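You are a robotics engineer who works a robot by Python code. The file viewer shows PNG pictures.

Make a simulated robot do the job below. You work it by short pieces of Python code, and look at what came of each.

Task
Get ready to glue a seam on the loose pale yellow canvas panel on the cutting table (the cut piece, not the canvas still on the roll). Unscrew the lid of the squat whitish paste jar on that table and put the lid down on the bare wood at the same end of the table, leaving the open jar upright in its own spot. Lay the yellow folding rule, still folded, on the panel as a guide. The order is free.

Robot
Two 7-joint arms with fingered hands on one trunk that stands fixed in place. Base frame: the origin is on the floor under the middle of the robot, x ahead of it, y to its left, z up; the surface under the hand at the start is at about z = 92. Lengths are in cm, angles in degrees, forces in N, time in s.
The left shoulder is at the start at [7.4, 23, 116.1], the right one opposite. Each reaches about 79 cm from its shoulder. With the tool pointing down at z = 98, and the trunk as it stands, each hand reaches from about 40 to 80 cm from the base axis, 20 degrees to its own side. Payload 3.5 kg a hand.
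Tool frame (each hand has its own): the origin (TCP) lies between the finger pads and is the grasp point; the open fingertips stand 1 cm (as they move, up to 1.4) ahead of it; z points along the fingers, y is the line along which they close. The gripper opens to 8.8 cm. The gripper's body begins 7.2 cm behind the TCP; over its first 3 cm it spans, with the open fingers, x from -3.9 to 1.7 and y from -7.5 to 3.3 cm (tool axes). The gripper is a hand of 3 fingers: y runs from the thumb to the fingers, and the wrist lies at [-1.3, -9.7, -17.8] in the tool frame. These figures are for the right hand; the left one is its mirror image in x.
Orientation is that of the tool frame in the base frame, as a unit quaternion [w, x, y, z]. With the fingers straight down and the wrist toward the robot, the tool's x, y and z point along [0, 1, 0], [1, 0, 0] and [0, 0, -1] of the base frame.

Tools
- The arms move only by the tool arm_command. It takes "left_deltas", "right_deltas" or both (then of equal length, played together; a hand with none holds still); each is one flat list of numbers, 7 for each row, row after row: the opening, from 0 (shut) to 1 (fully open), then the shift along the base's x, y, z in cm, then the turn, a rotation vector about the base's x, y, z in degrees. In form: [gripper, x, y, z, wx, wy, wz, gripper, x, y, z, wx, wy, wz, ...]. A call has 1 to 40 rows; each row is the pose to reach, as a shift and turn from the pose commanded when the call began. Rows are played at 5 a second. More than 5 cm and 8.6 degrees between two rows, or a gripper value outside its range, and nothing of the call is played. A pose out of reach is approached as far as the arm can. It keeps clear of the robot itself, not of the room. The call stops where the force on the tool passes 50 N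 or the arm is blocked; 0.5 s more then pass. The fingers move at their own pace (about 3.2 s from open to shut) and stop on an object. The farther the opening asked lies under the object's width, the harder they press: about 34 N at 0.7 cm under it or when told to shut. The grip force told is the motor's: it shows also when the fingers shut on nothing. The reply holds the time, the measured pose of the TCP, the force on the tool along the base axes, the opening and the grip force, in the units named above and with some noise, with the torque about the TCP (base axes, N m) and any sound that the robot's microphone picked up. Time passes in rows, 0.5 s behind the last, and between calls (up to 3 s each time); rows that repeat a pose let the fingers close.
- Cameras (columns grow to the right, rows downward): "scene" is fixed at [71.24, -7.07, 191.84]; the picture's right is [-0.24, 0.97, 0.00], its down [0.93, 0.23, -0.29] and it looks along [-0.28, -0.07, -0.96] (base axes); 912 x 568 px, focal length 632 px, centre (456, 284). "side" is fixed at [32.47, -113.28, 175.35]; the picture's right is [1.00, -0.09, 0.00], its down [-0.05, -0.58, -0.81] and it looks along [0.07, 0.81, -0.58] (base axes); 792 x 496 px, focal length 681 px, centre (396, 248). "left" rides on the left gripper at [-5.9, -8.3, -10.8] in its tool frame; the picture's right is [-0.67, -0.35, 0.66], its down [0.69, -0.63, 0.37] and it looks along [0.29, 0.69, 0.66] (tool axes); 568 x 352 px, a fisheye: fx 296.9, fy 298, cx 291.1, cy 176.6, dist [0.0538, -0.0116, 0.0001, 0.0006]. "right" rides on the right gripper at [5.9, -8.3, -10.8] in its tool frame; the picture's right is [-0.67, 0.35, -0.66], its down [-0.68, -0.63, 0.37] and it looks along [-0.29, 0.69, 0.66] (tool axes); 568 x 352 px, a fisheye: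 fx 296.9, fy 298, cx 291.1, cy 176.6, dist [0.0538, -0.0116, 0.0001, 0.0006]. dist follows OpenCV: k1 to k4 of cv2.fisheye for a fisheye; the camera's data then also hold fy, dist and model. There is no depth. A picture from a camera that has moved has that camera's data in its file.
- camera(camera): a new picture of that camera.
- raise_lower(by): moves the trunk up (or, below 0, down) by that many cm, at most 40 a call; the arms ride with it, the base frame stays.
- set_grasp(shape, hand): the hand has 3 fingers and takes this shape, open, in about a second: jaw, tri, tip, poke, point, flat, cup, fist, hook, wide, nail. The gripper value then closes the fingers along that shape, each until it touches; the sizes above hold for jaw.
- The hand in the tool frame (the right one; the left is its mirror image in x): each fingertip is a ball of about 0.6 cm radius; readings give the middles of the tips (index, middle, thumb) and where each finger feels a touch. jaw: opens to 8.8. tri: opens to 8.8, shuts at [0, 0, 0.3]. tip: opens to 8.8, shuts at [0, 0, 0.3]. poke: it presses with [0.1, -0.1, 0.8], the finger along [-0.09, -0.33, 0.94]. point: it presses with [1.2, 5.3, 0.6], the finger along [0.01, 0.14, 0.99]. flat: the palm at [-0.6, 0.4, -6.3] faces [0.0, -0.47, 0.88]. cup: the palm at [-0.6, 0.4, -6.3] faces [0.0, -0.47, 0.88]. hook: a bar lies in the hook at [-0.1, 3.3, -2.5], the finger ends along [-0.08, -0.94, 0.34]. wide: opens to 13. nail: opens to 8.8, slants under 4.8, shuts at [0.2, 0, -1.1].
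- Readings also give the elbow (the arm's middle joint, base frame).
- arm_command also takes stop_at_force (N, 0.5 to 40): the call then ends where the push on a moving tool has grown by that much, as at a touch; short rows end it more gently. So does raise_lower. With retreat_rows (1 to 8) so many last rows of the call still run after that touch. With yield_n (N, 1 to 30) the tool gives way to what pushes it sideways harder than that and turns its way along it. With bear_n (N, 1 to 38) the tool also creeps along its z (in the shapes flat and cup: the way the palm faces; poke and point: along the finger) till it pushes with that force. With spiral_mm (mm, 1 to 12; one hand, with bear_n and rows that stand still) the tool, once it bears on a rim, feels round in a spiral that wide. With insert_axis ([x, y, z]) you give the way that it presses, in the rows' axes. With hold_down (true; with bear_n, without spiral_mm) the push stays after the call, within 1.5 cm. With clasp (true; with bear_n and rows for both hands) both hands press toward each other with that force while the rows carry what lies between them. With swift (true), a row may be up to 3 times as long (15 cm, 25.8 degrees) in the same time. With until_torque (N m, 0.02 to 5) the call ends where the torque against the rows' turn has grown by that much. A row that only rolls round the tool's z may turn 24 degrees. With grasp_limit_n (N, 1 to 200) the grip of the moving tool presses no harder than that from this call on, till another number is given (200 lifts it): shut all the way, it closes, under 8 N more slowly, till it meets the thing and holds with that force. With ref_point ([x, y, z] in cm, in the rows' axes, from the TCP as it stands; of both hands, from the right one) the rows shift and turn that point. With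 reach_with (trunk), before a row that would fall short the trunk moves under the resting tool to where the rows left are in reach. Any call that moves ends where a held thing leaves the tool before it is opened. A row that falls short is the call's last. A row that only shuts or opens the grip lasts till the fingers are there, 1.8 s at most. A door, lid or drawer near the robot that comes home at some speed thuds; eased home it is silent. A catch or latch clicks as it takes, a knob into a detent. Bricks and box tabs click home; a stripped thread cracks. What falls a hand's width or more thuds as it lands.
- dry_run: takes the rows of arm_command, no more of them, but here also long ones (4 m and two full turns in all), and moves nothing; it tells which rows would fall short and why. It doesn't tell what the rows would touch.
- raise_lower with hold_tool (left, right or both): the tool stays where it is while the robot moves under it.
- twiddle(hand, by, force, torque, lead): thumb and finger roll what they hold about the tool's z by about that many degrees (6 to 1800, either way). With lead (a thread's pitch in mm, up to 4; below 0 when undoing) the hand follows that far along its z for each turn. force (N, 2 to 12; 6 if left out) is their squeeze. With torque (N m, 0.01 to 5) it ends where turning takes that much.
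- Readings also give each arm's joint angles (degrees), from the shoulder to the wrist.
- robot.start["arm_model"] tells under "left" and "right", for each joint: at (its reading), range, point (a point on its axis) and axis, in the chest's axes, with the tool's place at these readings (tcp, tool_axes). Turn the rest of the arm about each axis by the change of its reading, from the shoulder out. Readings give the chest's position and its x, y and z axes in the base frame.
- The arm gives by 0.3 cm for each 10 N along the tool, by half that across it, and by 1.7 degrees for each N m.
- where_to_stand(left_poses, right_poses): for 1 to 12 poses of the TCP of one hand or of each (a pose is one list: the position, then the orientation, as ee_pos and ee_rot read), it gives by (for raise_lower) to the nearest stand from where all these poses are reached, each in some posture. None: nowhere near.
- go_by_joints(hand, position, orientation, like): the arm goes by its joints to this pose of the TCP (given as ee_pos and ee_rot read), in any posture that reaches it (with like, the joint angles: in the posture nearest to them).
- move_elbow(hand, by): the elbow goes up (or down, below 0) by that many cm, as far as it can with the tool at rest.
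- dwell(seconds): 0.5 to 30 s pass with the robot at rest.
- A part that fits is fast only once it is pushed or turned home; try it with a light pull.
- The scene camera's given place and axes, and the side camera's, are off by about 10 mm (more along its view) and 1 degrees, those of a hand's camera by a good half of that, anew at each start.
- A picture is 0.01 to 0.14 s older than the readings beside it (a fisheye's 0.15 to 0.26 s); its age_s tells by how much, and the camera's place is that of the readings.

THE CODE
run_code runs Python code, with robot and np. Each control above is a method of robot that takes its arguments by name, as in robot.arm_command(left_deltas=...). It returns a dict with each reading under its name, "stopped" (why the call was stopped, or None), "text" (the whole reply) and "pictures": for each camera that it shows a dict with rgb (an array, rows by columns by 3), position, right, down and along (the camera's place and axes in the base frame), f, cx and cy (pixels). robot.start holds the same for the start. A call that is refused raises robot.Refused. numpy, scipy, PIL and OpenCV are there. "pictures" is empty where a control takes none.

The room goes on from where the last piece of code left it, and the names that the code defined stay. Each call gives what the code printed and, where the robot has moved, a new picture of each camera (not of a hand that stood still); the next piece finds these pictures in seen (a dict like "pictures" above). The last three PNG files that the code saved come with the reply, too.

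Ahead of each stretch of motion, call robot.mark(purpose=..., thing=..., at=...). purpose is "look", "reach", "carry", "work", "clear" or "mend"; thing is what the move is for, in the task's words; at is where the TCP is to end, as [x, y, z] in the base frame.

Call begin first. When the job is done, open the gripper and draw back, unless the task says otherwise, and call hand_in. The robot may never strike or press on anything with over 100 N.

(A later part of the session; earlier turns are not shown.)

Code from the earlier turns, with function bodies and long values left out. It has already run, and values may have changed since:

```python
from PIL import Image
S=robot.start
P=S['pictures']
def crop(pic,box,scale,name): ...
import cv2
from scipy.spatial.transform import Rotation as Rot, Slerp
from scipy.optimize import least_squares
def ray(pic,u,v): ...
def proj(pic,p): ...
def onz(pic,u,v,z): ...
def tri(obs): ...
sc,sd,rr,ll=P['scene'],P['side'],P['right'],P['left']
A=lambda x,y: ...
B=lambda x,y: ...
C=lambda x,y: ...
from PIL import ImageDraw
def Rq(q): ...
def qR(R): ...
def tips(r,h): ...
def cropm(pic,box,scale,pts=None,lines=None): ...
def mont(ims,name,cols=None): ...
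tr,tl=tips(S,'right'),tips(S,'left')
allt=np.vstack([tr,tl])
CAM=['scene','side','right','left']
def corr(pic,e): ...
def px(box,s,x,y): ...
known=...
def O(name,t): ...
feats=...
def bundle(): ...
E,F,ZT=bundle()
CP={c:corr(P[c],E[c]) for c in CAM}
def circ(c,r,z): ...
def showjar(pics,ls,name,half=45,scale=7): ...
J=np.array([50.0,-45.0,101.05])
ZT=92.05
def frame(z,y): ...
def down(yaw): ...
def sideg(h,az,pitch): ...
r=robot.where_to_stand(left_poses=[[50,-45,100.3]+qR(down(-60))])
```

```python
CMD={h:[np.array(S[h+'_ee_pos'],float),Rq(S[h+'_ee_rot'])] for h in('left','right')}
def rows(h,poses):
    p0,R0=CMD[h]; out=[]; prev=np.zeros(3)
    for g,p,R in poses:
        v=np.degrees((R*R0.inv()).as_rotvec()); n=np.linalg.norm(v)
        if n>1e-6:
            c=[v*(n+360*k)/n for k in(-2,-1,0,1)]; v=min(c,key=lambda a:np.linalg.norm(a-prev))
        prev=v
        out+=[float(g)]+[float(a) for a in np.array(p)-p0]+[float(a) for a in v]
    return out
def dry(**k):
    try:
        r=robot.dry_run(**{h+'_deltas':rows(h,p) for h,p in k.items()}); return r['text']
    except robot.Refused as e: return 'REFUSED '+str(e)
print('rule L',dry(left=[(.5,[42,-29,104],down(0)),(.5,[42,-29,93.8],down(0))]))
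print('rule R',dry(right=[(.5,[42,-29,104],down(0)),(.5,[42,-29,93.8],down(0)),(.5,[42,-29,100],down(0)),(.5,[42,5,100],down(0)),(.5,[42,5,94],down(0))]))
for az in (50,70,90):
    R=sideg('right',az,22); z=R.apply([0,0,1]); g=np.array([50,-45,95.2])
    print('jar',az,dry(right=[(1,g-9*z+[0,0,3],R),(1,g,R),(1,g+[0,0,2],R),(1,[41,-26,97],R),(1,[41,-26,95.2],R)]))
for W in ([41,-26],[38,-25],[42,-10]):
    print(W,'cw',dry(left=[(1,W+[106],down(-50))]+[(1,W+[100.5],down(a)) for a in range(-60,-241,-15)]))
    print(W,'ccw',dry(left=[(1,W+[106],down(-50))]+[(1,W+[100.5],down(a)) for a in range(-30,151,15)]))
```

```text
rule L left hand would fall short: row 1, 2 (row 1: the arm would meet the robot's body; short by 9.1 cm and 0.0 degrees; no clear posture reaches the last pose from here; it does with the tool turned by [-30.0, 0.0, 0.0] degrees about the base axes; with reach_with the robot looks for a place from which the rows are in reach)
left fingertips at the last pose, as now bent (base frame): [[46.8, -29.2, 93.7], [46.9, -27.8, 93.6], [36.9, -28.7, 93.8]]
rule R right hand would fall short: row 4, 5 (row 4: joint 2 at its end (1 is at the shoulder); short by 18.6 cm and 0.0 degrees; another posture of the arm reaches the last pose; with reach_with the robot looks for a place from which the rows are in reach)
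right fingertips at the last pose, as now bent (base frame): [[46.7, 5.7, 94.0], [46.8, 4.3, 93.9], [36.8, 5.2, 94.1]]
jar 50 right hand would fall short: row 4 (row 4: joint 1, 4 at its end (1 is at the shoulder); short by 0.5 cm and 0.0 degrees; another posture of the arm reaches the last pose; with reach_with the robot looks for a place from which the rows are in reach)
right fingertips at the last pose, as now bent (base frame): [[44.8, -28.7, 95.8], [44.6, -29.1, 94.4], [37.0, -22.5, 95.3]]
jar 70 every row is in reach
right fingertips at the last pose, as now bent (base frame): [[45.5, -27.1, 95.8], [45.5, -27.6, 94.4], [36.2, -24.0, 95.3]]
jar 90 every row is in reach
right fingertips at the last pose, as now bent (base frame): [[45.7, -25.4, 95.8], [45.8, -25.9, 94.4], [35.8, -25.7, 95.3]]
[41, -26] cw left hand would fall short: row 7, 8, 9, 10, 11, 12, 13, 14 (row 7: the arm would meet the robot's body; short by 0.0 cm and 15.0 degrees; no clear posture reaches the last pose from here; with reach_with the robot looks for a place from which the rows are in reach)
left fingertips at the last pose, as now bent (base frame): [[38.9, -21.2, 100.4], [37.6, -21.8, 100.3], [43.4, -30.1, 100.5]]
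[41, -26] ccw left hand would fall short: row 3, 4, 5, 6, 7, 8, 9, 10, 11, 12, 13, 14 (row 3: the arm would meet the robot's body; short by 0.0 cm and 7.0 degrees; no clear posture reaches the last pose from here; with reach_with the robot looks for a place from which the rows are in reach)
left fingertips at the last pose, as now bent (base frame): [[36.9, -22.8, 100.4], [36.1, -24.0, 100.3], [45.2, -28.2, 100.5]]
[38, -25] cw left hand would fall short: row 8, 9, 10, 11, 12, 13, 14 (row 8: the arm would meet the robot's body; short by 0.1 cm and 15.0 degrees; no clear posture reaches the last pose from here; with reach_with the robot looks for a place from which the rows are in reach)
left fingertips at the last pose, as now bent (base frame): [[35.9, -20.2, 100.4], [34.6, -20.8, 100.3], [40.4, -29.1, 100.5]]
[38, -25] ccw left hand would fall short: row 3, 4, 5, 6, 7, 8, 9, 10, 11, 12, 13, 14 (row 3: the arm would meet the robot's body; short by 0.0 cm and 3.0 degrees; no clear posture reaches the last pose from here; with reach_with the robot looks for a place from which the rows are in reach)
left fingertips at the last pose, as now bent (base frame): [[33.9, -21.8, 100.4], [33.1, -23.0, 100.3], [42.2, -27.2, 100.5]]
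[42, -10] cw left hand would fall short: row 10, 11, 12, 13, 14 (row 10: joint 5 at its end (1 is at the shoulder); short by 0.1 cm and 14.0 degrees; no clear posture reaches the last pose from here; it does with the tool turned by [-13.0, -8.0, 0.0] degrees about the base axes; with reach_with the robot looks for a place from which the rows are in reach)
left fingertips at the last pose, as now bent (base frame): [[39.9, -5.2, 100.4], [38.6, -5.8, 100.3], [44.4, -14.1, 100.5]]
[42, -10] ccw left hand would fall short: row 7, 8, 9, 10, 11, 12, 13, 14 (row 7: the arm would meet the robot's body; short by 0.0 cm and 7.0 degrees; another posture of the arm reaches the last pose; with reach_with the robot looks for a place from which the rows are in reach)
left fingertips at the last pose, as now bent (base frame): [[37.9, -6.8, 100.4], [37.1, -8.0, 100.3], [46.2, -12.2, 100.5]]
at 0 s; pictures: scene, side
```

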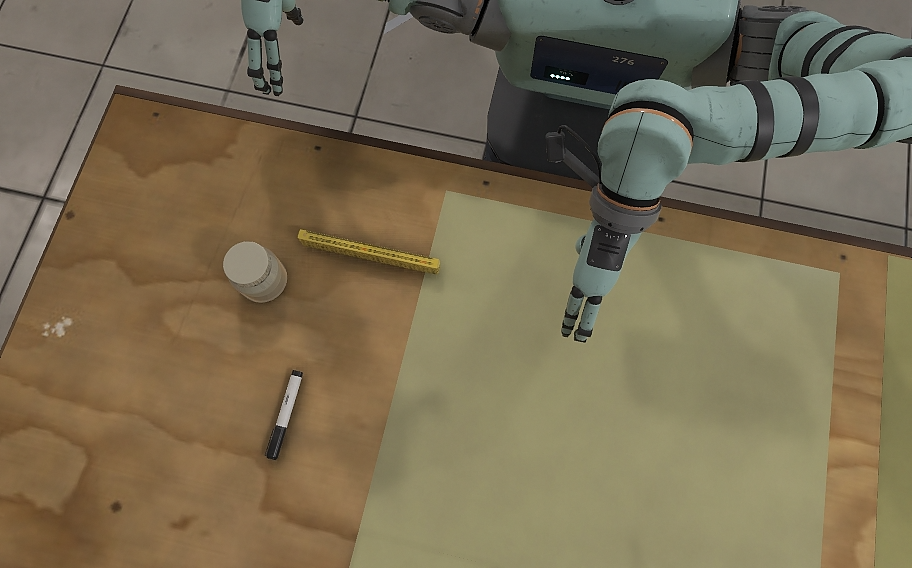

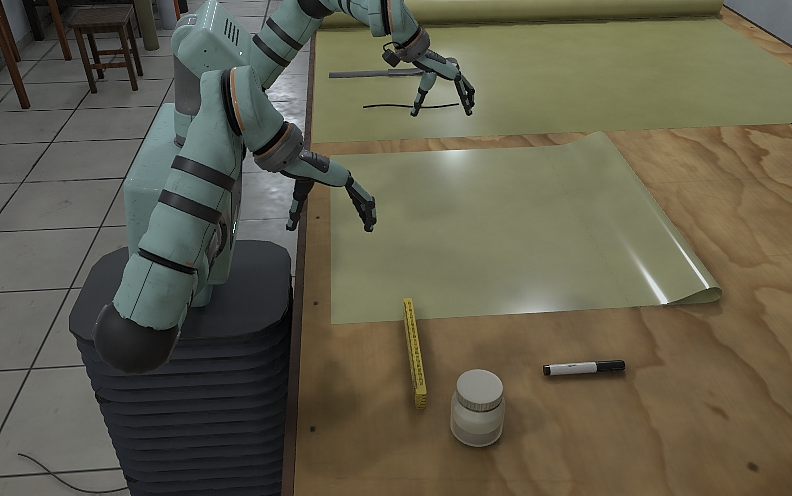

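```python
AM=S['arm_model']
CH=[np.array(S['chest position']),np.array(S['chest axes']).T]
def fk(h,q):
    m=AM[h]; R=np.eye(3); t=np.zeros(3); pts=[]
    for i in range(7):
        p=np.array(m['point'][i]); a=np.array(m['axis'][i]); a=a/np.linalg.norm(a)
        pts.append(R@p+t)
        Ri=cv2.Rodrigues(a*np.radians(q[i]-m['at'][i]))[0]
        t=t+R@(p-Ri@p); R=R@Ri
    p=R@np.array(m['tcp'])+t; Rt=R@np.array(m['tool_axes']).T
    return CH[0]+CH[1]@p,CH[1]@Rt,CH[0]+np.array(pts)@CH[1].T
for h in('left','right'): print(fk(h,S[h+'_joint angles']))
def ik(h,p,R,q0,ez=None,w=.02):
    lo,hi=np.array(AM[h]['range']).T; Rm=R.as_matrix(); q0=np.clip(np.array(q0,float),lo+.5,hi-.5)
    def res(q):
        a,b,c=fk(h,q)
        r=[*(a-p)*3,*(cv2.Rodrigues(b@Rm.T)[0].ravel()*100),*((q-q0)*w*.1)]
        if ez is not None: r.append((c[3][2]-ez)*.1)
        return r
    s=least_squares(res,q0,bounds=(lo,hi),max_nfev=80); a,b,c=fk(h,s.x)
    return s.x,np.linalg.norm(s.fun[:6]),c[3],c[5]
rng=np.random.default_rng(0)
def allik(h,p,R,ez):
    lo,hi=np.array(AM[h]['range']).T; out=[]
    for k in range(14):
        q,e,el,wr=ik(h,np.array(p,float),R,rng.uniform(lo,hi),ez,w=.001)
        if e<.3 and not any(np.abs(q-o[0]).max()<15 for o in out): out.append((q,el,wr))
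    for o in out: print('   ',o[0].round(0),o[1].round(0),o[2].round(0))
for n,p,R,ez in [('rule',[42,-29,94],down(0),105),('rule place',[46,0,94],down(0),105),('rule place',[55,-10,94],down(90),105),('jar',[50,-45,95.2],sideg('right',80,22),103),('work',[44,-10,95.2],sideg('right',90,22),103)]:
    print(n,p); allik('right',p,R,ez)
```

```text
(array([ 49.72,   1.89, 123.69]), array([[-0.,  1.,  0.],
       [ 1.,  0., -0.],
       [-0.,  0., -1.]]), array([[  5.69,  17.33, 112.93],
       [  7.42,  23.02, 116.12],
       [ 13.18,  25.58, 122.59],
       [ 27.66,  28.86, 137.83],
       [ 32.86,  21.22, 140.39],
       [ 40.01,   3.17, 141.45],
       [ 43.32,   3.16, 137.07]]))
(array([ 29.45, -37.85, 126.41]), array([[-0.,  1.,  0.],
       [ 1.,  0., -0.],
       [-0.,  0., -1.]]), array([[  5.7 , -17.27, 112.92],
       [  5.25, -23.99, 113.05],
       [  5.4 , -32.79, 115.07],
       [  7.11, -52.75, 122.27],
       [ 11.53, -49.99, 130.33],
       [ 19.74, -39.1 , 144.18],
       [ 23.06, -39.11, 139.8 ]]))
rule [42, -29, 94]
    [  23.   74.   -9.  138.   83. -100.   86.] [ 15. -52. 105.] [ 32. -30. 112.]
    [124. -23. 131. 139. -18. -96. -70.] [ 30.  -3. 119.] [ 32. -30. 112.]
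    [-66. 122.  63. 132.  69. -58.  94.] [ 15. -50. 124.] [ 32. -30. 112.]
    [ -66.  122.   63.  132. -142.   58. -117.] [ 15. -50. 124.] [ 32. -30. 112.]
    [  23.   74.   -9.  138. -159.  100. -156.] [ 15. -52. 105.] [ 32. -30. 112.]
    [124. -23. 132. 139. 104.  96.  52.] [ 30.  -3. 119.] [ 32. -30. 112.]
rule place [46, 0, 94]
    [ 39. -23. -17. 113.  93. 142. 138.] [20. -9. 90.] [ 36.  -1. 112.]
    [  76.   30.  -59.  115.   87. -133.  134.] [ 36. -29. 105.] [ 36.  -1. 112.]
    [  39.  -23.  -17.  113.   24. -142.   70.] [20. -9. 90.] [ 36.  -1. 112.]
rule place [55, -10, 94]
    [  69.   41.  -40.   80. -115.   96.  104.] [ 34. -36. 105.] [ 56. -20. 112.]
    [ 107.  -23.  108.   80.    2. -143.  -65.] [ 32.  -5. 112.] [ 56. -20. 112.]
    [ 69.  41. -39.  80. 123. -97. -17.] [ 34. -36. 105.] [ 56. -20. 112.]
    [ 60.   8.   7.  79. 164. 153.  58.] [ 32. -23.  96.] [ 56. -20. 112.]
    [107. -23. 108.  80.  69. 143.   2.] [ 32.  -5. 112.] [ 56. -20. 112.]
    [ 121.   45. -134.   80. -164.  -50.  -78.] [ 35. -31. 127.] [ 56. -20. 112.]
jar [50, -45, 95.2]
    [  8.  71.   2.  78. -55.  61. 160.] [ 10. -52. 103.] [ 38. -60. 101.]
    [ 51.  21.  79.  79. 150. 164. 104.] [ 28. -34.  94.] [ 38. -60. 101.]
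    [  17.   90.  -31.   78. -164.  -53.  -15.] [ 12. -54. 111.] [ 38. -60. 101.]
    [  51.   21.   79.   79.  118. -164.   73.] [ 28. -34.  94.] [ 38. -60. 101.]
    [  8.  71.   2.  77. 157. -61.  13.] [ 10. -52. 103.] [ 38. -60. 101.]
    [ 93.  35. 134.  79.  62. 164.  49.] [ 36. -34. 113.] [ 38. -60. 101.]
work [44, -10, 95.2]
    [ 32.  70. -41. 129.  41. -20. 112.] [ 18. -50. 103.] [ 34. -27. 101.]
    [  24.  -23.   29.  129.   87. -125.   64.] [ 14. -13.  86.] [ 34. -27. 101.]
    [  32.   70.  -42.  129. -150.   20.  -77.] [ 18. -50. 103.] [ 34. -27. 101.]
    [  61.   80.  -78.  130.  -26.  -19. -172.] [ 22. -50. 112.] [ 34. -27. 101.]
at 0 s; pictures: none, as the robot has not moved
```

```python
def box(c,L,W,z0,z1,yaw=0):
    R=Rot.from_euler('z',yaw,degrees=True)
    k=np.array([[-W/2,-L/2,0],[W/2,-L/2,0],[W/2,L/2,0],[-W/2,L/2,0],[-W/2,-L/2,0]]); k=R.apply(k)+[c[0],c[1],0]
    k=np.vstack([np.linspace(k[i],k[i+1],10) for i in range(4)])
    return [k+[0,0,z0],k+[0,0,z1]]
ls=box((41.98,-29),23.3,1.6,ZT,95.45)
mont([cropm(CP['scene'],(290,200,450,300),5,None,ls),cropm(CP['side'],(370,290,460,420),5,None,ls),cropm(CP['right'],(75,115,215,245),5,None,ls)],'a.png',2)
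q0=np.array(S['right_joint angles'])
for ez in (106,110,114):
    q,e,el,wr=ik('right',np.array([42,-29,103.]),down(0),[23,74,-9,138,83,-100,86],ez,.001); print(q,e,el)
    for s in np.linspace(0,1,6):
        a,b,c=fk('right',q0+(q-q0)*s); print('    ',a,b[:,2],c[3])
Rj=sideg('right',80,18); zj=Rj.apply([0,0,1]); g=np.array([50,-45,95.0])+zj*[1,1,0]
print(dry(right=[(.5,[42,-29,104],down(0)),(.5,[42,-29,94],down(0)),(.5,[42,-29,98],down(0)),(.5,[58,-2,98],down(0)),(.5,[58,-2,94],down(0)),(.5,[58,-2,104],down(0)),(1,g-9*zj+[0,0,8],Rj),(1,g-9*zj,Rj),(1,g,Rj),(1,[44,-10,96],sideg('right',90,18))]))
for W in ([44,-15],[46,-8],[46,0],[42,0]):
    print(W,'cw',dry(left=[(1,W+[106],down(-50))]+[(1,W+[100.5],down(a)) for a in range(-60,-241,-15)])[:150])
    print(W,'ccw',dry(left=[(1,W+[106],down(-75)),(1,W+[106],down(-150))]+[(1,W+[100.5],down(a)) for a in range(-30,151,15)])[:150])
```

```text
[  35.67   70.56    1.07  136.16  108.51 -123.95   94.66] 1.3422622105386714e-06 [ 18.73 -50.83 106.  ]
     [ 29.45 -37.85 126.41] [ 0. -0. -1.] [  7.11 -52.75 122.27]
     [ 32.03 -40.43 121.45] [-0.02  0.02 -1.  ] [  7.39 -53.66 118.66]
     [ 34.77 -41.03 116.06] [-0.03  0.03 -1.  ] [  8.8  -54.05 114.9 ]
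     [ 37.61 -39.26 110.84] [-0.04  0.03 -1.  ] [ 11.29 -53.77 111.32]
     [ 40.21 -35.12 106.36] [-0.04  0.02 -1.  ] [ 14.69 -52.71 108.25]
     [ 42. -29. 103.] [-0. -0. -1.] [ 18.73 -50.83 106.  ]
[  35.97   79.53   -3.36  136.18  104.92 -111.04   91.16] 4.0840804728266903e-07 [ 17.18 -52.19 110.  ]
     [ 29.45 -37.85 126.41] [ 0. -0. -1.] [  7.11 -52.75 122.27]
     [ 32.45 -39.42 121.66] [-0.02  0.02 -1.  ] [  7.63 -53.46 119.54]
     [ 35.42 -39.51 116.56] [-0.03  0.03 -1.  ] [  8.97 -53.86 116.72]
     [ 38.22 -37.79 111.5 ] [-0.04  0.03 -1.  ] [ 11.09 -53.83 114.04]
     [ 40.56 -34.2  106.89] [-0.03  0.01 -1.  ] [ 13.89 -53.28 111.73]
     [ 42. -29. 103.] [ 0. -0. -1.] [ 17.18 -52.19 110.  ]
[ 38.    87.98  -9.18 136.32 102.29 -99.51  88.69] 2.3583828522664203e-07 [ 15.82 -52.8  114.  ]
     [ 29.45 -37.85 126.41] [ 0. -0. -1.] [  7.11 -52.75 122.27]
     [ 32.83 -38.43 121.81] [-0.02  0.02 -1.  ] [  7.89 -53.25 120.35]
     [ 36.01 -38.01 116.91] [-0.03  0.02 -1.  ] [  9.21 -53.57 118.41]
     [ 38.79 -36.3  111.97] [-0.03  0.02 -1.  ] [ 11.03 -53.63 116.61]
     [ 40.9  -33.24 107.27] [-0.02  0.01 -1.  ] [ 13.27 -53.38 115.09]
     [ 42. -29. 103.] [ 0. -0. -1.] [ 15.82 -52.8  114.  ]
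right hand would fall short: row 4, 5, 6, 7, 8, 9, 10 (row 4: joint 1, 2 at its end (1 is at the shoulder); short by 17.3 cm and 0.0 degrees; another posture of the arm reaches the last pose; with reach_with the robot looks for a place from which the rows are in reach)
right fingertips at the last pose, as now bent (base frame): [[48.7, -9.5, 96.6], [48.8, -9.8, 95.2], [38.8, -9.7, 96.2]]
[44, -15] cw left hand would fall short: row 10, 11, 12, 13, 14 (row 10: the arm would meet the robot's body; short by 0.0 cm and 17.0 degrees; no clear posture re
[44, -15] ccw left hand would fall short: row 8, 9, 10, 11, 12, 13, 14, 15 (row 8: the arm would meet the robot's body; short by 0.0 cm and 11.0 degrees; no clear p
[46, -8] cw left hand would fall short: row 9, 10, 11, 12, 13, 14 (row 9: joint 5 at its end (1 is at the shoulder); short by 0.0 cm and 3.0 degrees; no clear pos
[46, -8] ccw left hand would fall short: row 9, 10, 11, 12, 13, 14, 15 (row 9: the arm would meet the robot's body; short by 0.0 cm and 9.0 degrees; no clear postu
[46, 0] cw left hand would fall short: row 9, 10, 11, 12, 13, 14 (row 9: joint 5 at its end (1 is at the shoulder); short by 0.1 cm and 12.0 degrees; another pos
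[46, 0] ccw left hand would fall short: row 2, 11, 12, 13, 14, 15 (row 2: joint 5 at its end (1 is at the shoulder); short by 0.2 cm and 7.0 degrees; another post
[42, 0] cw left hand would fall short: row 9, 10, 11, 12, 13, 14 (row 9: joint 5 at its end (1 is at the shoulder); short by 0.1 cm and 8.0 degrees; another post
[42, 0] ccw left hand would fall short: row 2, 11, 12, 13, 14, 15 (row 2: joint 5 at its end (1 is at the shoulder); short by 0.1 cm and 5.0 degrees; another post
at 0 s; pictures: scene, side, a.png
```

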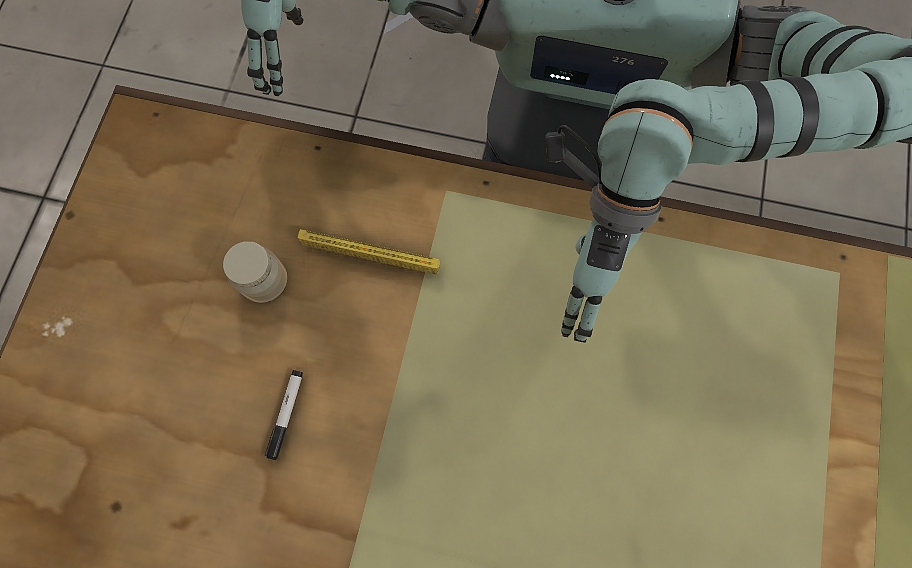

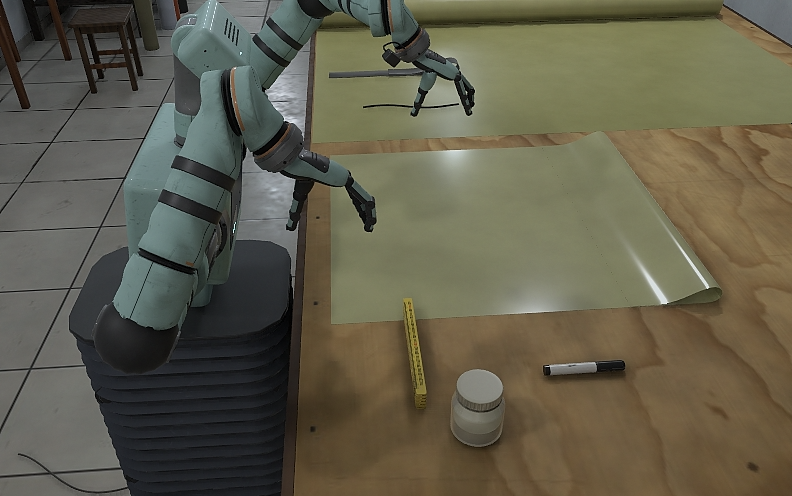

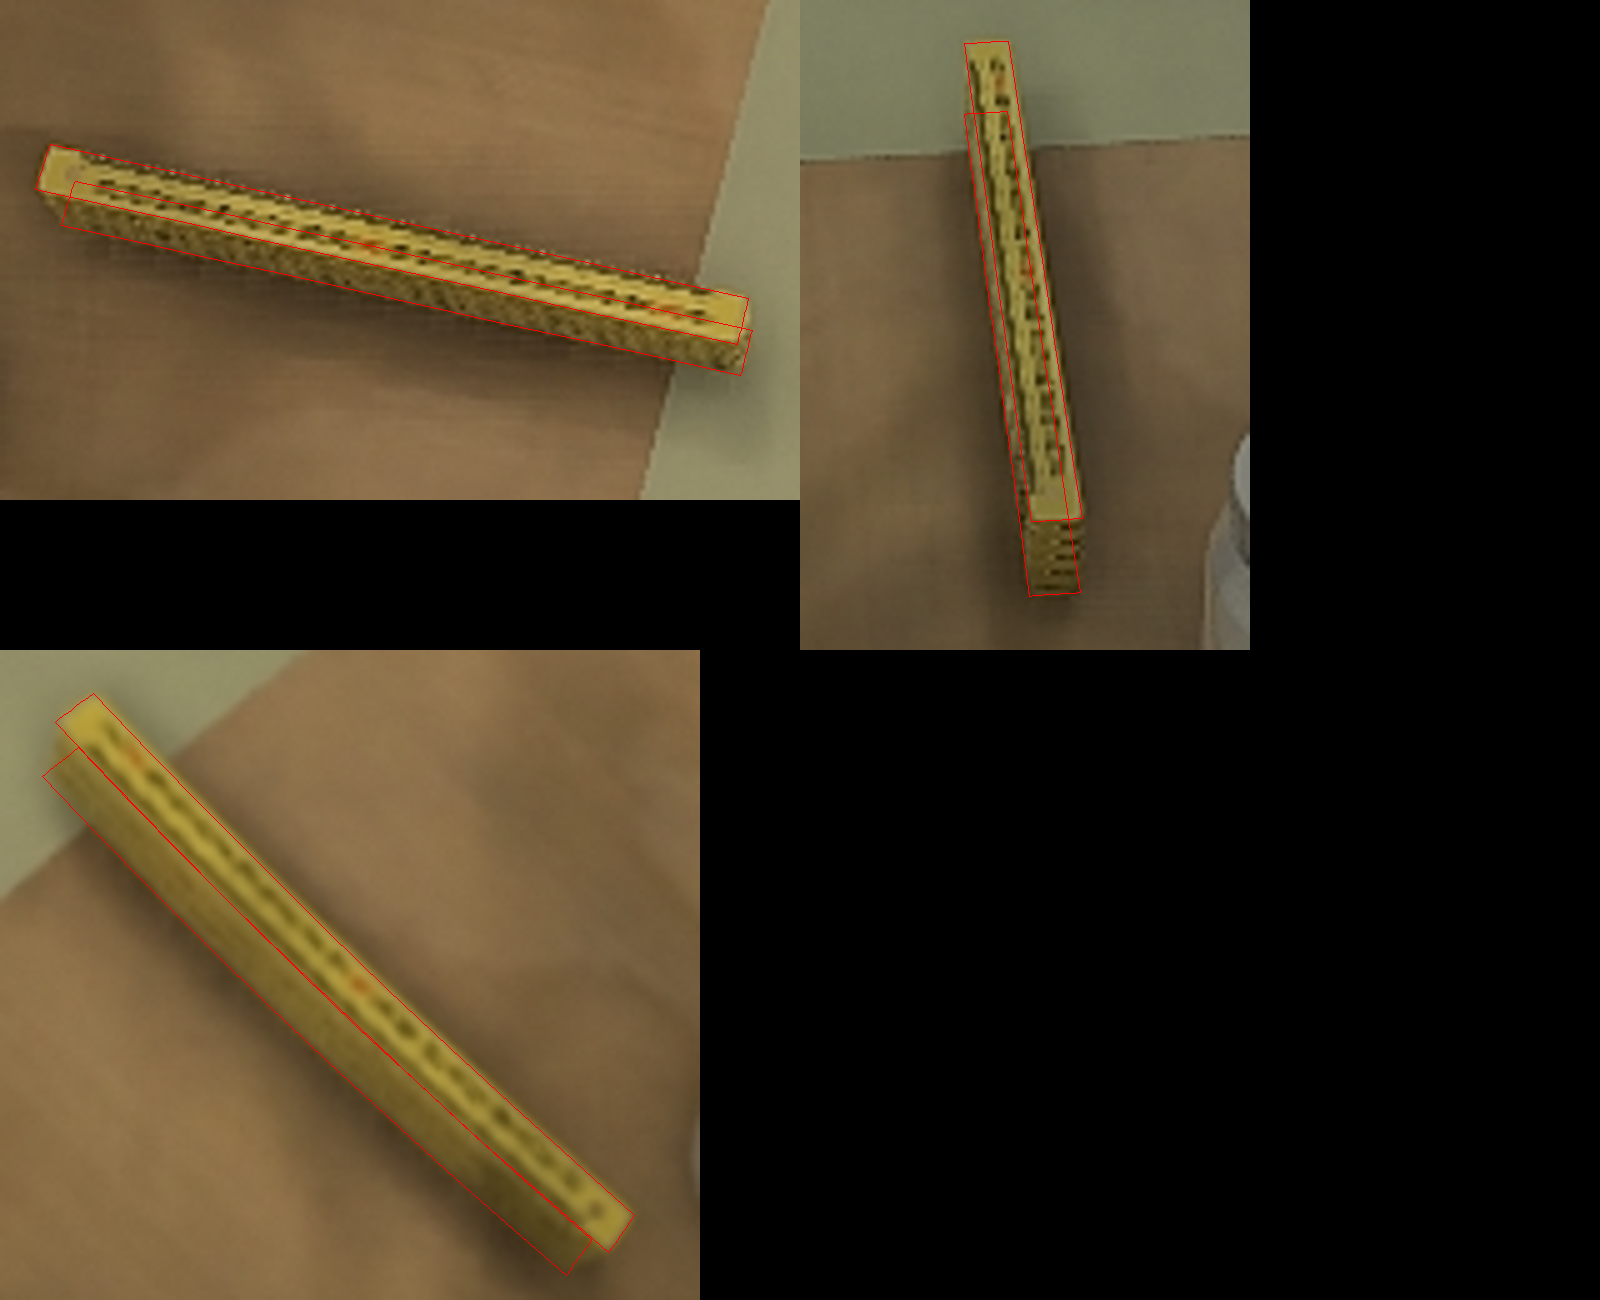

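```python
def brief(r,hs=('left','right')):
    keep=[l for l in r['text'].split('\n') if not any(l.startswith(o+'_') for o in ('left','right') if o not in hs) and not l.startswith(('trunk travel','chest axes'))]
    print('\n'.join(keep)); print('--')
q,e,el,wr=ik('right',np.array([42,-29,106.]),down(0),[36,80,-3,136,105,-111,91],110,.001); print(q)
robot.mark(purpose='reach',thing='yellow folding rule',at=[42,-29,94.1])
r=robot.go_by_joints(hand='right',position=[42,-29,106],orientation=qR(down(0)),like=[float(a) for a in q]); brief(r,['right'])
CMD['right']=[np.array([42,-29,106.]),down(0)]
print(dry(right=[(.5,[42,-29,94],down(0)),(.5,[42,-29,97],down(0)),(.5,[59,-3.5,97],down(0)),(.5,[59,-3.5,94],down(0)),(.5,[59,-3.5,99],down(0)),(1,[52,-30,110],down(0)),(1,g-9*zj+[0,0,8],Rj),(1,g-9*zj,Rj),(1,g,Rj),(1,[45,-10,96],sideg('right',90,18))]))
```

```text
[  41.24   77.51   -0.98  134.36  113.38 -120.18   94.76]
clock: 3.0
right_ee_pos: [41.94, -28.99, 106.03]
right_ee_rot: [-0.001, 0.708, 0.706, -0.001]
right_wrist_force: [-0.1, 0.1, 0.1]
right_wrist_torque: [-0.01, -0.01, 0.02]
right_width: 8.78
right_gripper_force: 0.1
right_shape: jaw
right_fingertips: [[0.5, 4.95, 0.18], [-0.83, 4.97, 0.31], [0.0, -5.05, 0.18]]
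right_joint angles: [41.9, 82.7, -3.3, 134.9, 112.2, -113.5, 93.2]
right_elbow: [17.72, -52.03, 112.71]
chest position: [2.07, -0.06, 113.41]
--
every row is in reach
right fingertips at the last pose, as now bent (base frame): [[49.9, -9.7, 96.4], [50.0, -10.0, 95.0], [40.0, -9.9, 96.0]]
at 3 s; pictures: scene, right, side
```

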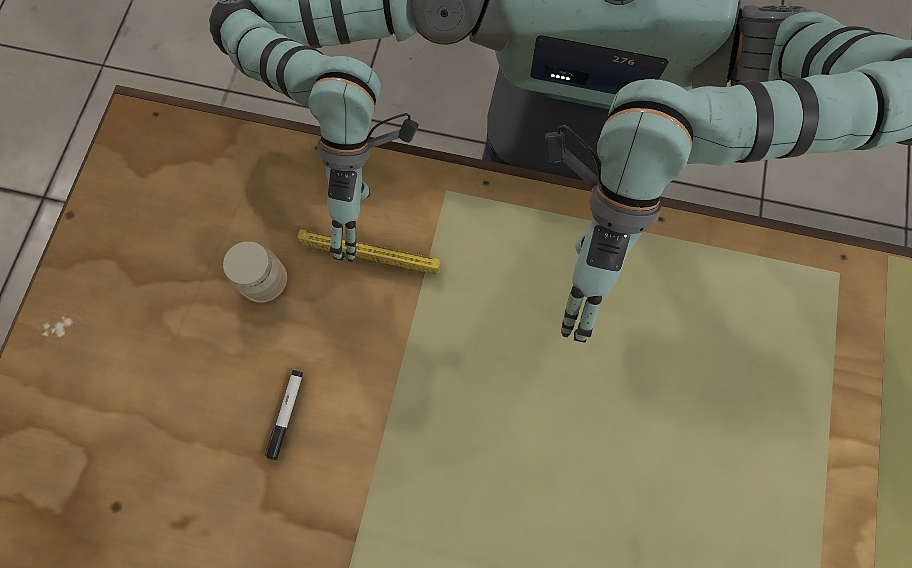

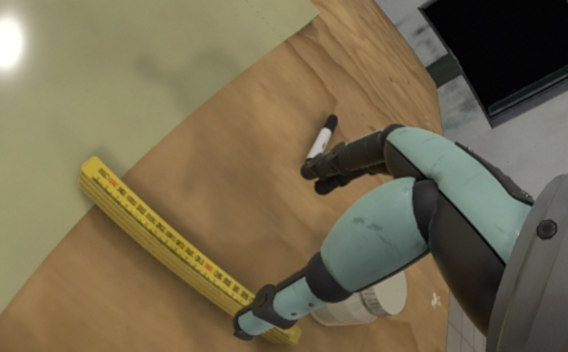

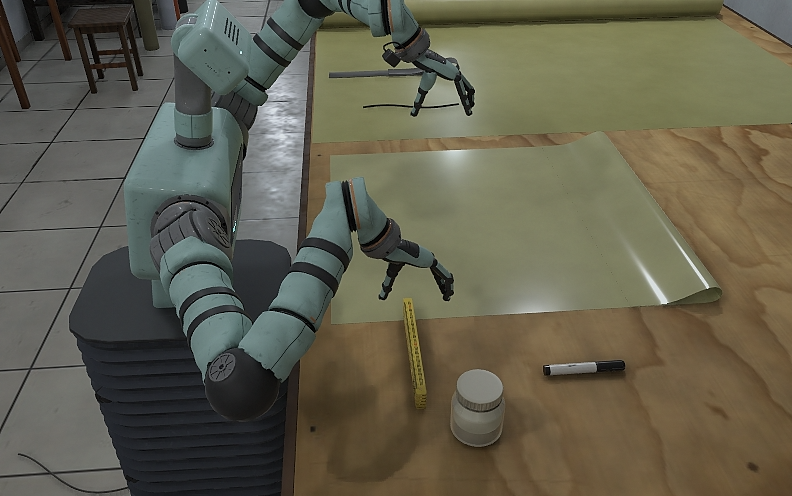

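```python
def cp(c): return corr(seen[c],E[c])
jl=lambda J,z0=ZT:[circ(J,3.4,z0+9.0),circ(J,3.4,z0+7.5),circ(J,4.0,z0+.2),circ(J,4.0,z0+5.5)]
cropm(cp('right'),(60,130,440,352),4,tips(r,'right'),ls+jl(J)).save('a.png')
seen1=dict(seen); r1=r
```

```text
at 3 s; pictures: a.png
```

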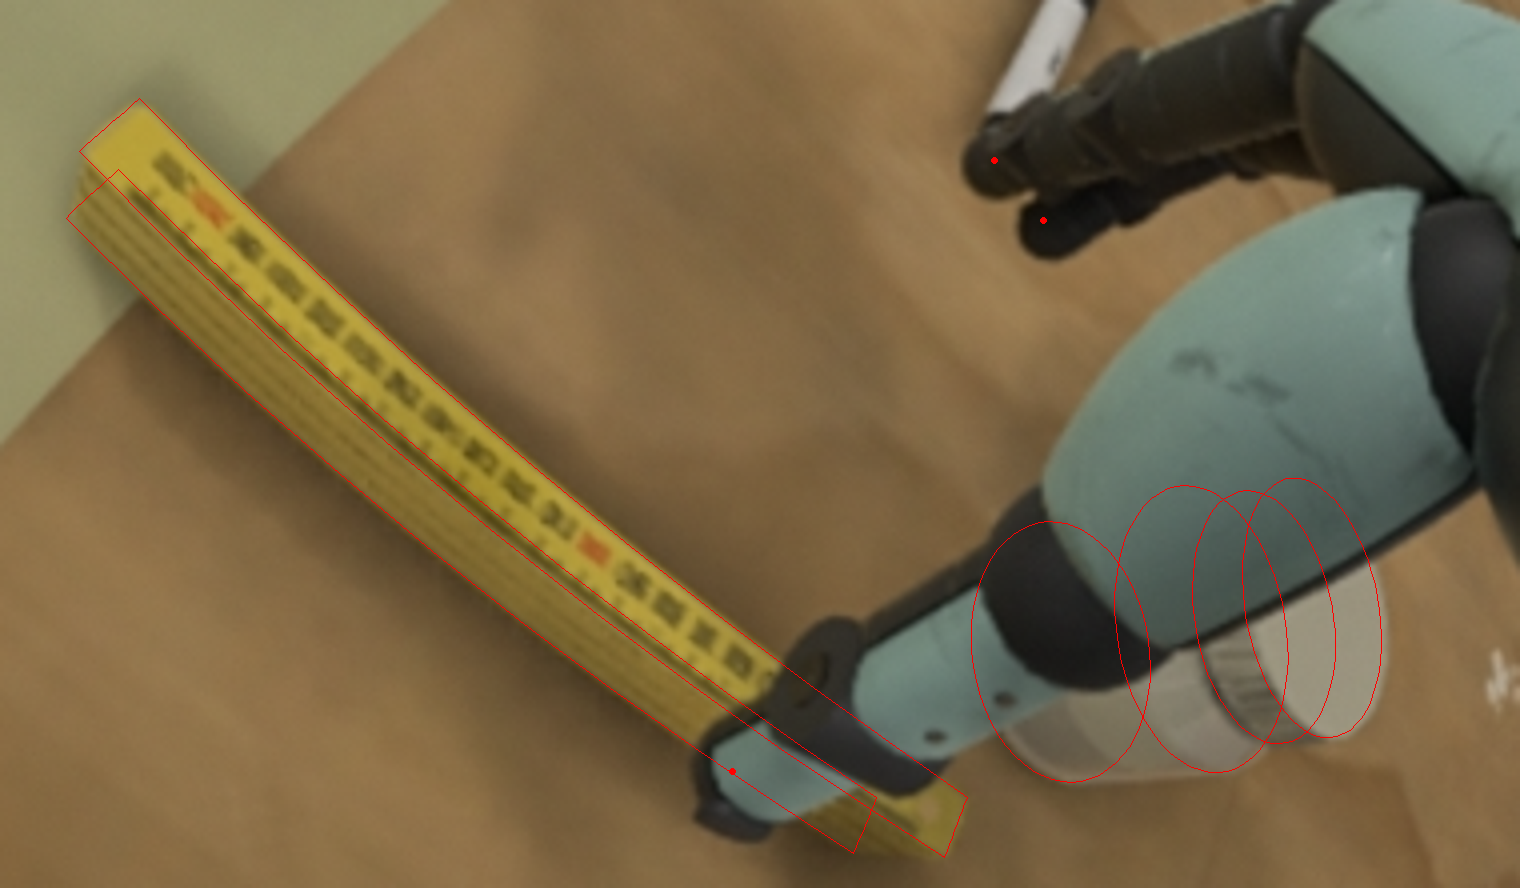

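```python
from scipy.interpolate import PchipInterpolator
from scipy.ndimage import gaussian_filter1d
GR={'left':1.0,'right':1.0}
def path(h,wps,v=3.5,w=7.5,n=None,blend=1.5,start=None):
    # wps: (grip,pos,R); rounded corners, eased ends
    W=[start or (GR[h],CMD[h][0],CMD[h][1])]+[(g,np.array(p,float),R) for g,p,R in wps]
    d=[max(np.linalg.norm(b[1]-a[1])/v,np.degrees((b[2]*a[2].inv()).magnitude())/w,1e-3) for a,b in zip(W,W[1:])]
    s=np.r_[0,np.cumsum(d)]; T=s[-1]
    ss=np.linspace(0,T,400); Pp=np.stack([np.interp(ss,s,[a[1][k] for a in W]) for k in range(3)],1)
    sig=min(blend/v/T*400,60); pad=399
    Pe=np.vstack([2*Pp[0]-Pp[pad:0:-1],Pp,2*Pp[-1]-Pp[-2::-1]])
    Pp=gaussian_filter1d(Pe,max(sig,.1),axis=0)[pad:pad+400]
    n=n or int(np.ceil(T+2))
    vel=np.ones(n)
    if n>=5: vel[[0,-1]]=.35; vel[[1,-2]]=.7
    u=np.minimum(np.cumsum(vel)/vel.sum()*T,T)
    sl=Slerp(s,Rot.concatenate([a[2] for a in W]))
    return [(float(np.interp(x,s,[a[0] for a in W])),np.array([np.interp(x,ss,Pp[:,k]) for k in range(3)]),sl(x)) for x in u]
def hold(h,g,n,last=None):
    p,R=(last[1],last[2]) if last else CMD[h]
    return [(g,p,R)]*n
def go(left=None,right=None,show=True,**kw):
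    global last
    k={h:p for h,p in(('left',left),('right',right)) if p}
    n=max(len(p) for p in k.values()); k={h:p+[p[-1]]*(n-len(p)) for h,p in k.items()}
    r=robot.arm_command(**{h+'_deltas':rows(h,p) for h,p in k.items()},**kw)
    for h,p in k.items():
        GR[h]=p[-1][0]
        if r['stopped'] or 'bear_n' in kw or 'yield_n' in kw: CMD[h]=[np.array(r[h+'_ee_pos'],float),Rq(r[h+'_ee_rot'])]
        else: CMD[h]=[np.array(p[-1][1],float),p[-1][2]]
    if show or r['stopped']: brief(r,('left','right') if show=='both' else list(k))
    last=r
    return r
p=path('right',[(.5,[42,-29,100],down(0)),(.4,[42,-29,94.2],down(0))],v=2.0)
p=[(.4,a,b) for _,a,b in p]
r=go(right=p+hold('right',0,2,p[-1]),grasp_limit_n=18)
```

```text
clock: 6.7
right_ee_pos: [41.97, -29.05, 94.12]
right_ee_rot: [-0.002, 0.709, 0.705, -0.001]
right_wrist_force: [-0.8, -0.3, 0.1]
right_mean force: [-0.05, 0.28, 0.3]
right_wrist_torque: [0.01, 0.0, -0.01]
right_width: 0.96
right_gripper_force: 17.9
right_shape: jaw
right_fingertips: [[0.62, 0.89, 0.44], [-0.86, 1.09, 0.32], [0.03, -1.49, 0.21]]
right_touch: [[0.73, 0.58, 0.41], [-0.91, 0.71, 0.36], [0.14, -0.99, 0.2]]
right_joint angles: [22.4, 67.4, -5.2, 138.4, 85.3, -108.4, 85.9]
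right_elbow: [14.86, -50.86, 102.06]
right joints allow a turn about the tool's z of: [50.0, -130.0]
chest position: [1.92, -0.06, 113.43]
--
at 7 s; pictures: scene, right, side
```

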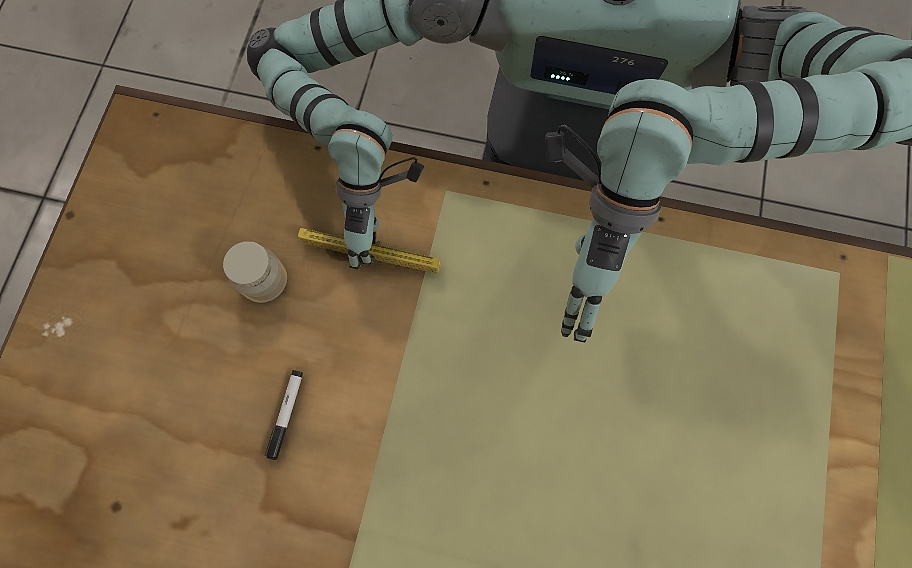

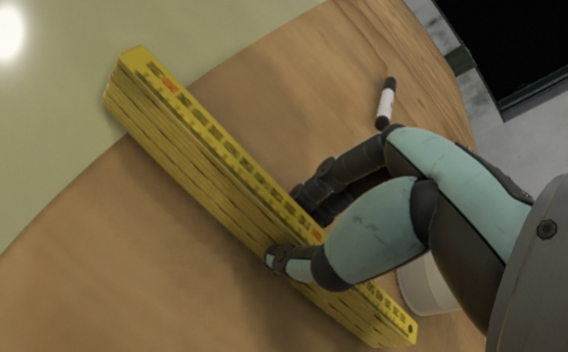

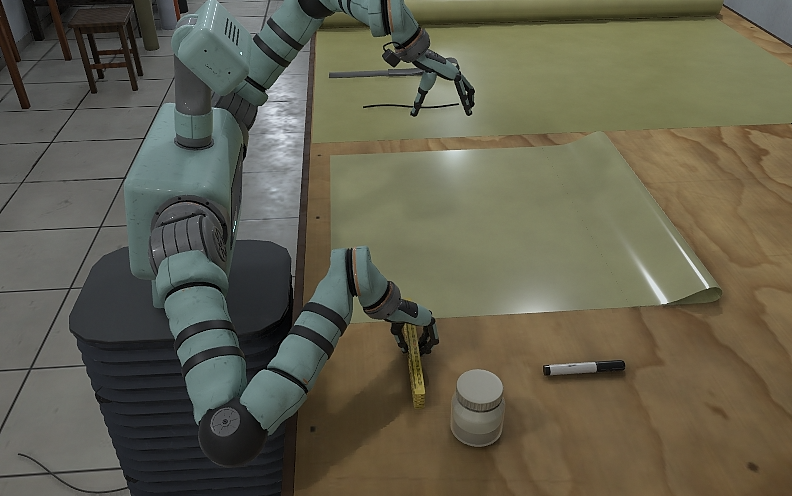

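```python
def jac(h,q):
    a,b,c=fk(h,q); Jm=np.zeros((6,7))
    for i in range(7):
        d=np.array(q,float); d[i]+=.01; a2,b2,_=fk(h,d)
        M=b2@np.linalg.inv(b)
        Jm[:,i]=np.r_[(a2-a),np.array([M[2,1]-M[1,2],M[0,2]-M[2,0],M[1,0]-M[0,1]])*.5*30]/.01
    return Jm
def sim(h,q,poses,every=2):
    q=np.array(q,float)
    for k,(g,p,R) in enumerate(poses):
        for it in range(8):
            a,b,c=fk(h,q); e=np.r_[p-a,(R*Rot.from_matrix(b).inv()).as_rotvec()*30]
            Jm=jac(h,q); q=q+(.5 if it<3 else 1)*Jm.T@np.linalg.solve(Jm@Jm.T+1e-4*np.eye(6),e)
        if k%every==0 or k==len(poses)-1: print(np.round(p,1),q.round(0),'elbow',fk(h,q)[2][3].round(0))
    return q
sim('right',r1['right_joint angles'],p,20)
pc=path('right',[(0,[42,-29,98],down(0)),(0,[59,-3.5,98],down(0)),(0,[59,-3.5,95.2],down(0))],v=3,blend=1.5)
qq=sim('right',last['right_joint angles'],pc)
cropm(cp('right'),(60,30,440,352),3,tips(last,'right'),ls).save('a.png')
```

```text
[ 42.  -29.  105.3] [  40.   81.   -3.  135.  110. -113.   92.] elbow [ 18. -52. 112.]
[ 42.  -29.   94.2] [  22.   67.   -5.  138.   85. -108.   85.] elbow [ 15. -51. 102.]
[ 42.  -29.   95.2] [  24.   68.   -5.  138.   87. -109.   86.] elbow [ 15. -51. 103.]
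[ 43.2 -27.3  97.9] [  34.   70.  -10.  137.   93. -113.   92.] elbow [ 19. -51. 105.]
[ 46.3 -22.6  98. ] [  48.   62.  -24.  131.   92. -119.  100.] elbow [ 24. -47. 105.]
[ 49.4 -17.8  98. ] [  58.   54.  -32.  124.   90. -124.  104.] elbow [ 29. -43. 104.]
[ 52.6 -13.1  98. ] [  64.   45.  -37.  115.   86. -125.  105.] elbow [ 32. -38. 104.]
[55.7 -8.4 98. ] [  70.   36.  -40.  104.   81. -123.  102.] elbow [ 35. -33. 104.]
[58.6 -4.1 97.5] [  74.   28.  -43.   92.   75. -119.   98.] elbow [ 36. -29. 105.]
[59.  -3.5 95.2] [  73.   26.  -44.   90.   71. -115.   96.] elbow [ 36. -28. 104.]
at 7 s; pictures: a.png
```

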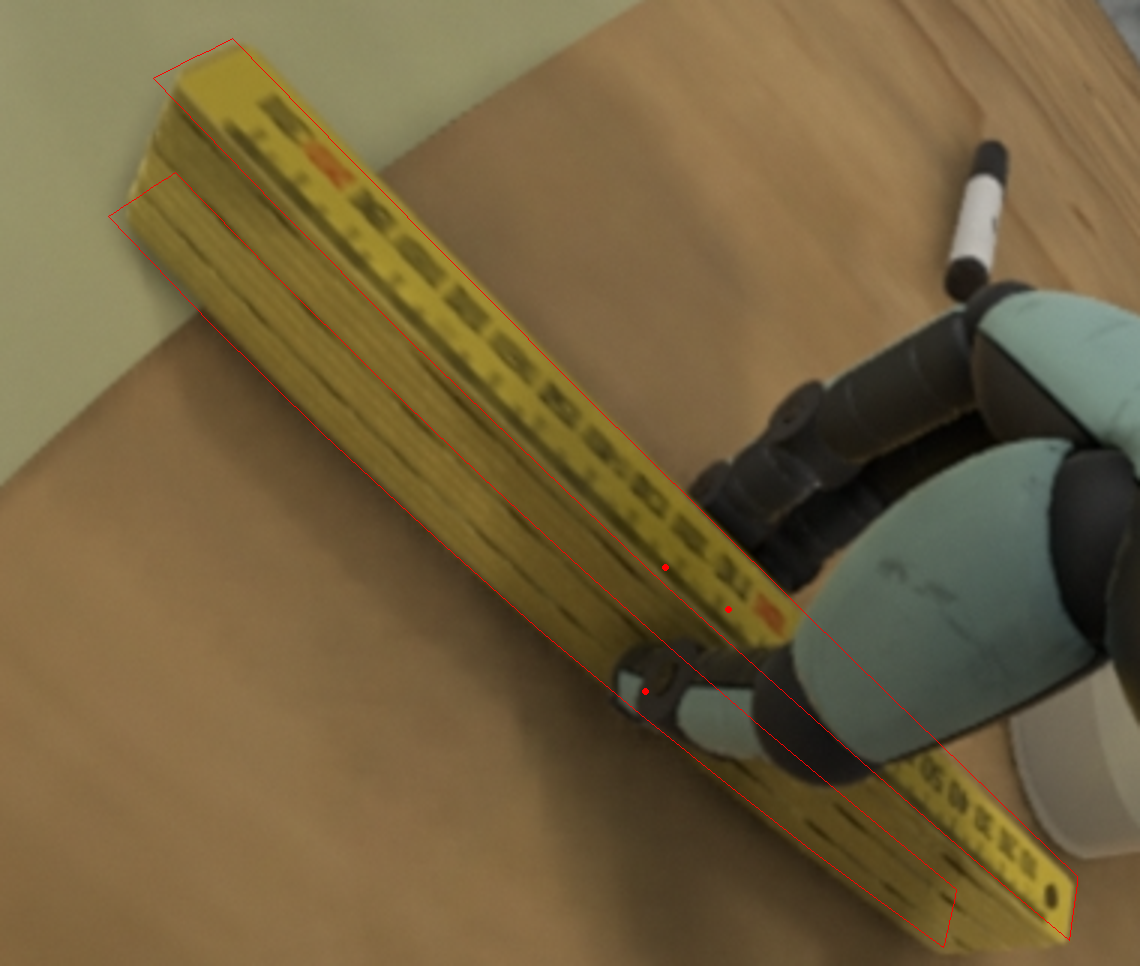

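```python
robot.mark(purpose='carry',thing='yellow folding rule',at=[59,-3.5,94.2])
r=go(right=pc)
if not r['stopped']:
    r=go(right=[(0,np.array([59,-3.5,z]),down(0)) for z in (94.9,94.6,94.4,94.2,94.05)],stop_at_force=3)
```

```text
clock: 10.9
right_ee_pos: [58.98, -3.5, 95.14]
right_ee_rot: [-0.001, 0.708, 0.706, -0.001]
right_wrist_force: [-0.6, 0.8, 0.1]
right_wrist_torque: [-0.05, 0.01, -0.02]
right_width: 0.95
right_gripper_force: 17.9
right_shape: jaw
right_fingertips: [[0.69, 0.88, 0.27], [-0.86, 1.09, 0.32], [0.17, -1.48, 0.13]]
right_touch: [[0.72, 0.61, 0.34], [-0.87, 0.57, 0.29], [0.02, -1.08, 0.27]]
right_joint angles: [73.3, 27.0, -44.9, 91.0, 71.7, -115.2, 97.7]
right_elbow: [36.07, -28.51, 103.94]
right joints allow a turn about the tool's z of: [50.0, -120.0]
chest position: [2.29, -0.07, 113.36]
--
clock: 12.9
right_ee_pos: [58.99, -3.54, 94.25]
right_ee_rot: [-0.001, 0.708, 0.706, -0.001]
right_wrist_force: [-0.6, 0.9, 0.6]
right_wrist_torque: [0.0, 0.0, 0.0]
right_width: 0.76
right_gripper_force: 18.0
right_shape: jaw
right_fingertips: [[0.23, 0.89, 0.43], [-0.84, 0.89, 0.35], [0.16, -1.52, 0.33]]
right_touch: [[0.25, 0.7, 0.41], [-0.72, 0.48, 0.3], [0.14, -1.08, 0.22]]
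right_joint angles: [72.4, 27.0, -45.3, 90.9, 70.3, -113.9, 97.1]
right_elbow: [35.62, -28.71, 103.54]
right joints allow a turn about the tool's z of: [50.0, -120.0]
chest position: [2.27, -0.07, 113.36]
stopped in row 5 (right hand): the force on the tool changed by as much as was asked; the commanded pose now lies on the row's line, as far along as the tool got
--
at 13 s; pictures: scene, right, side
```

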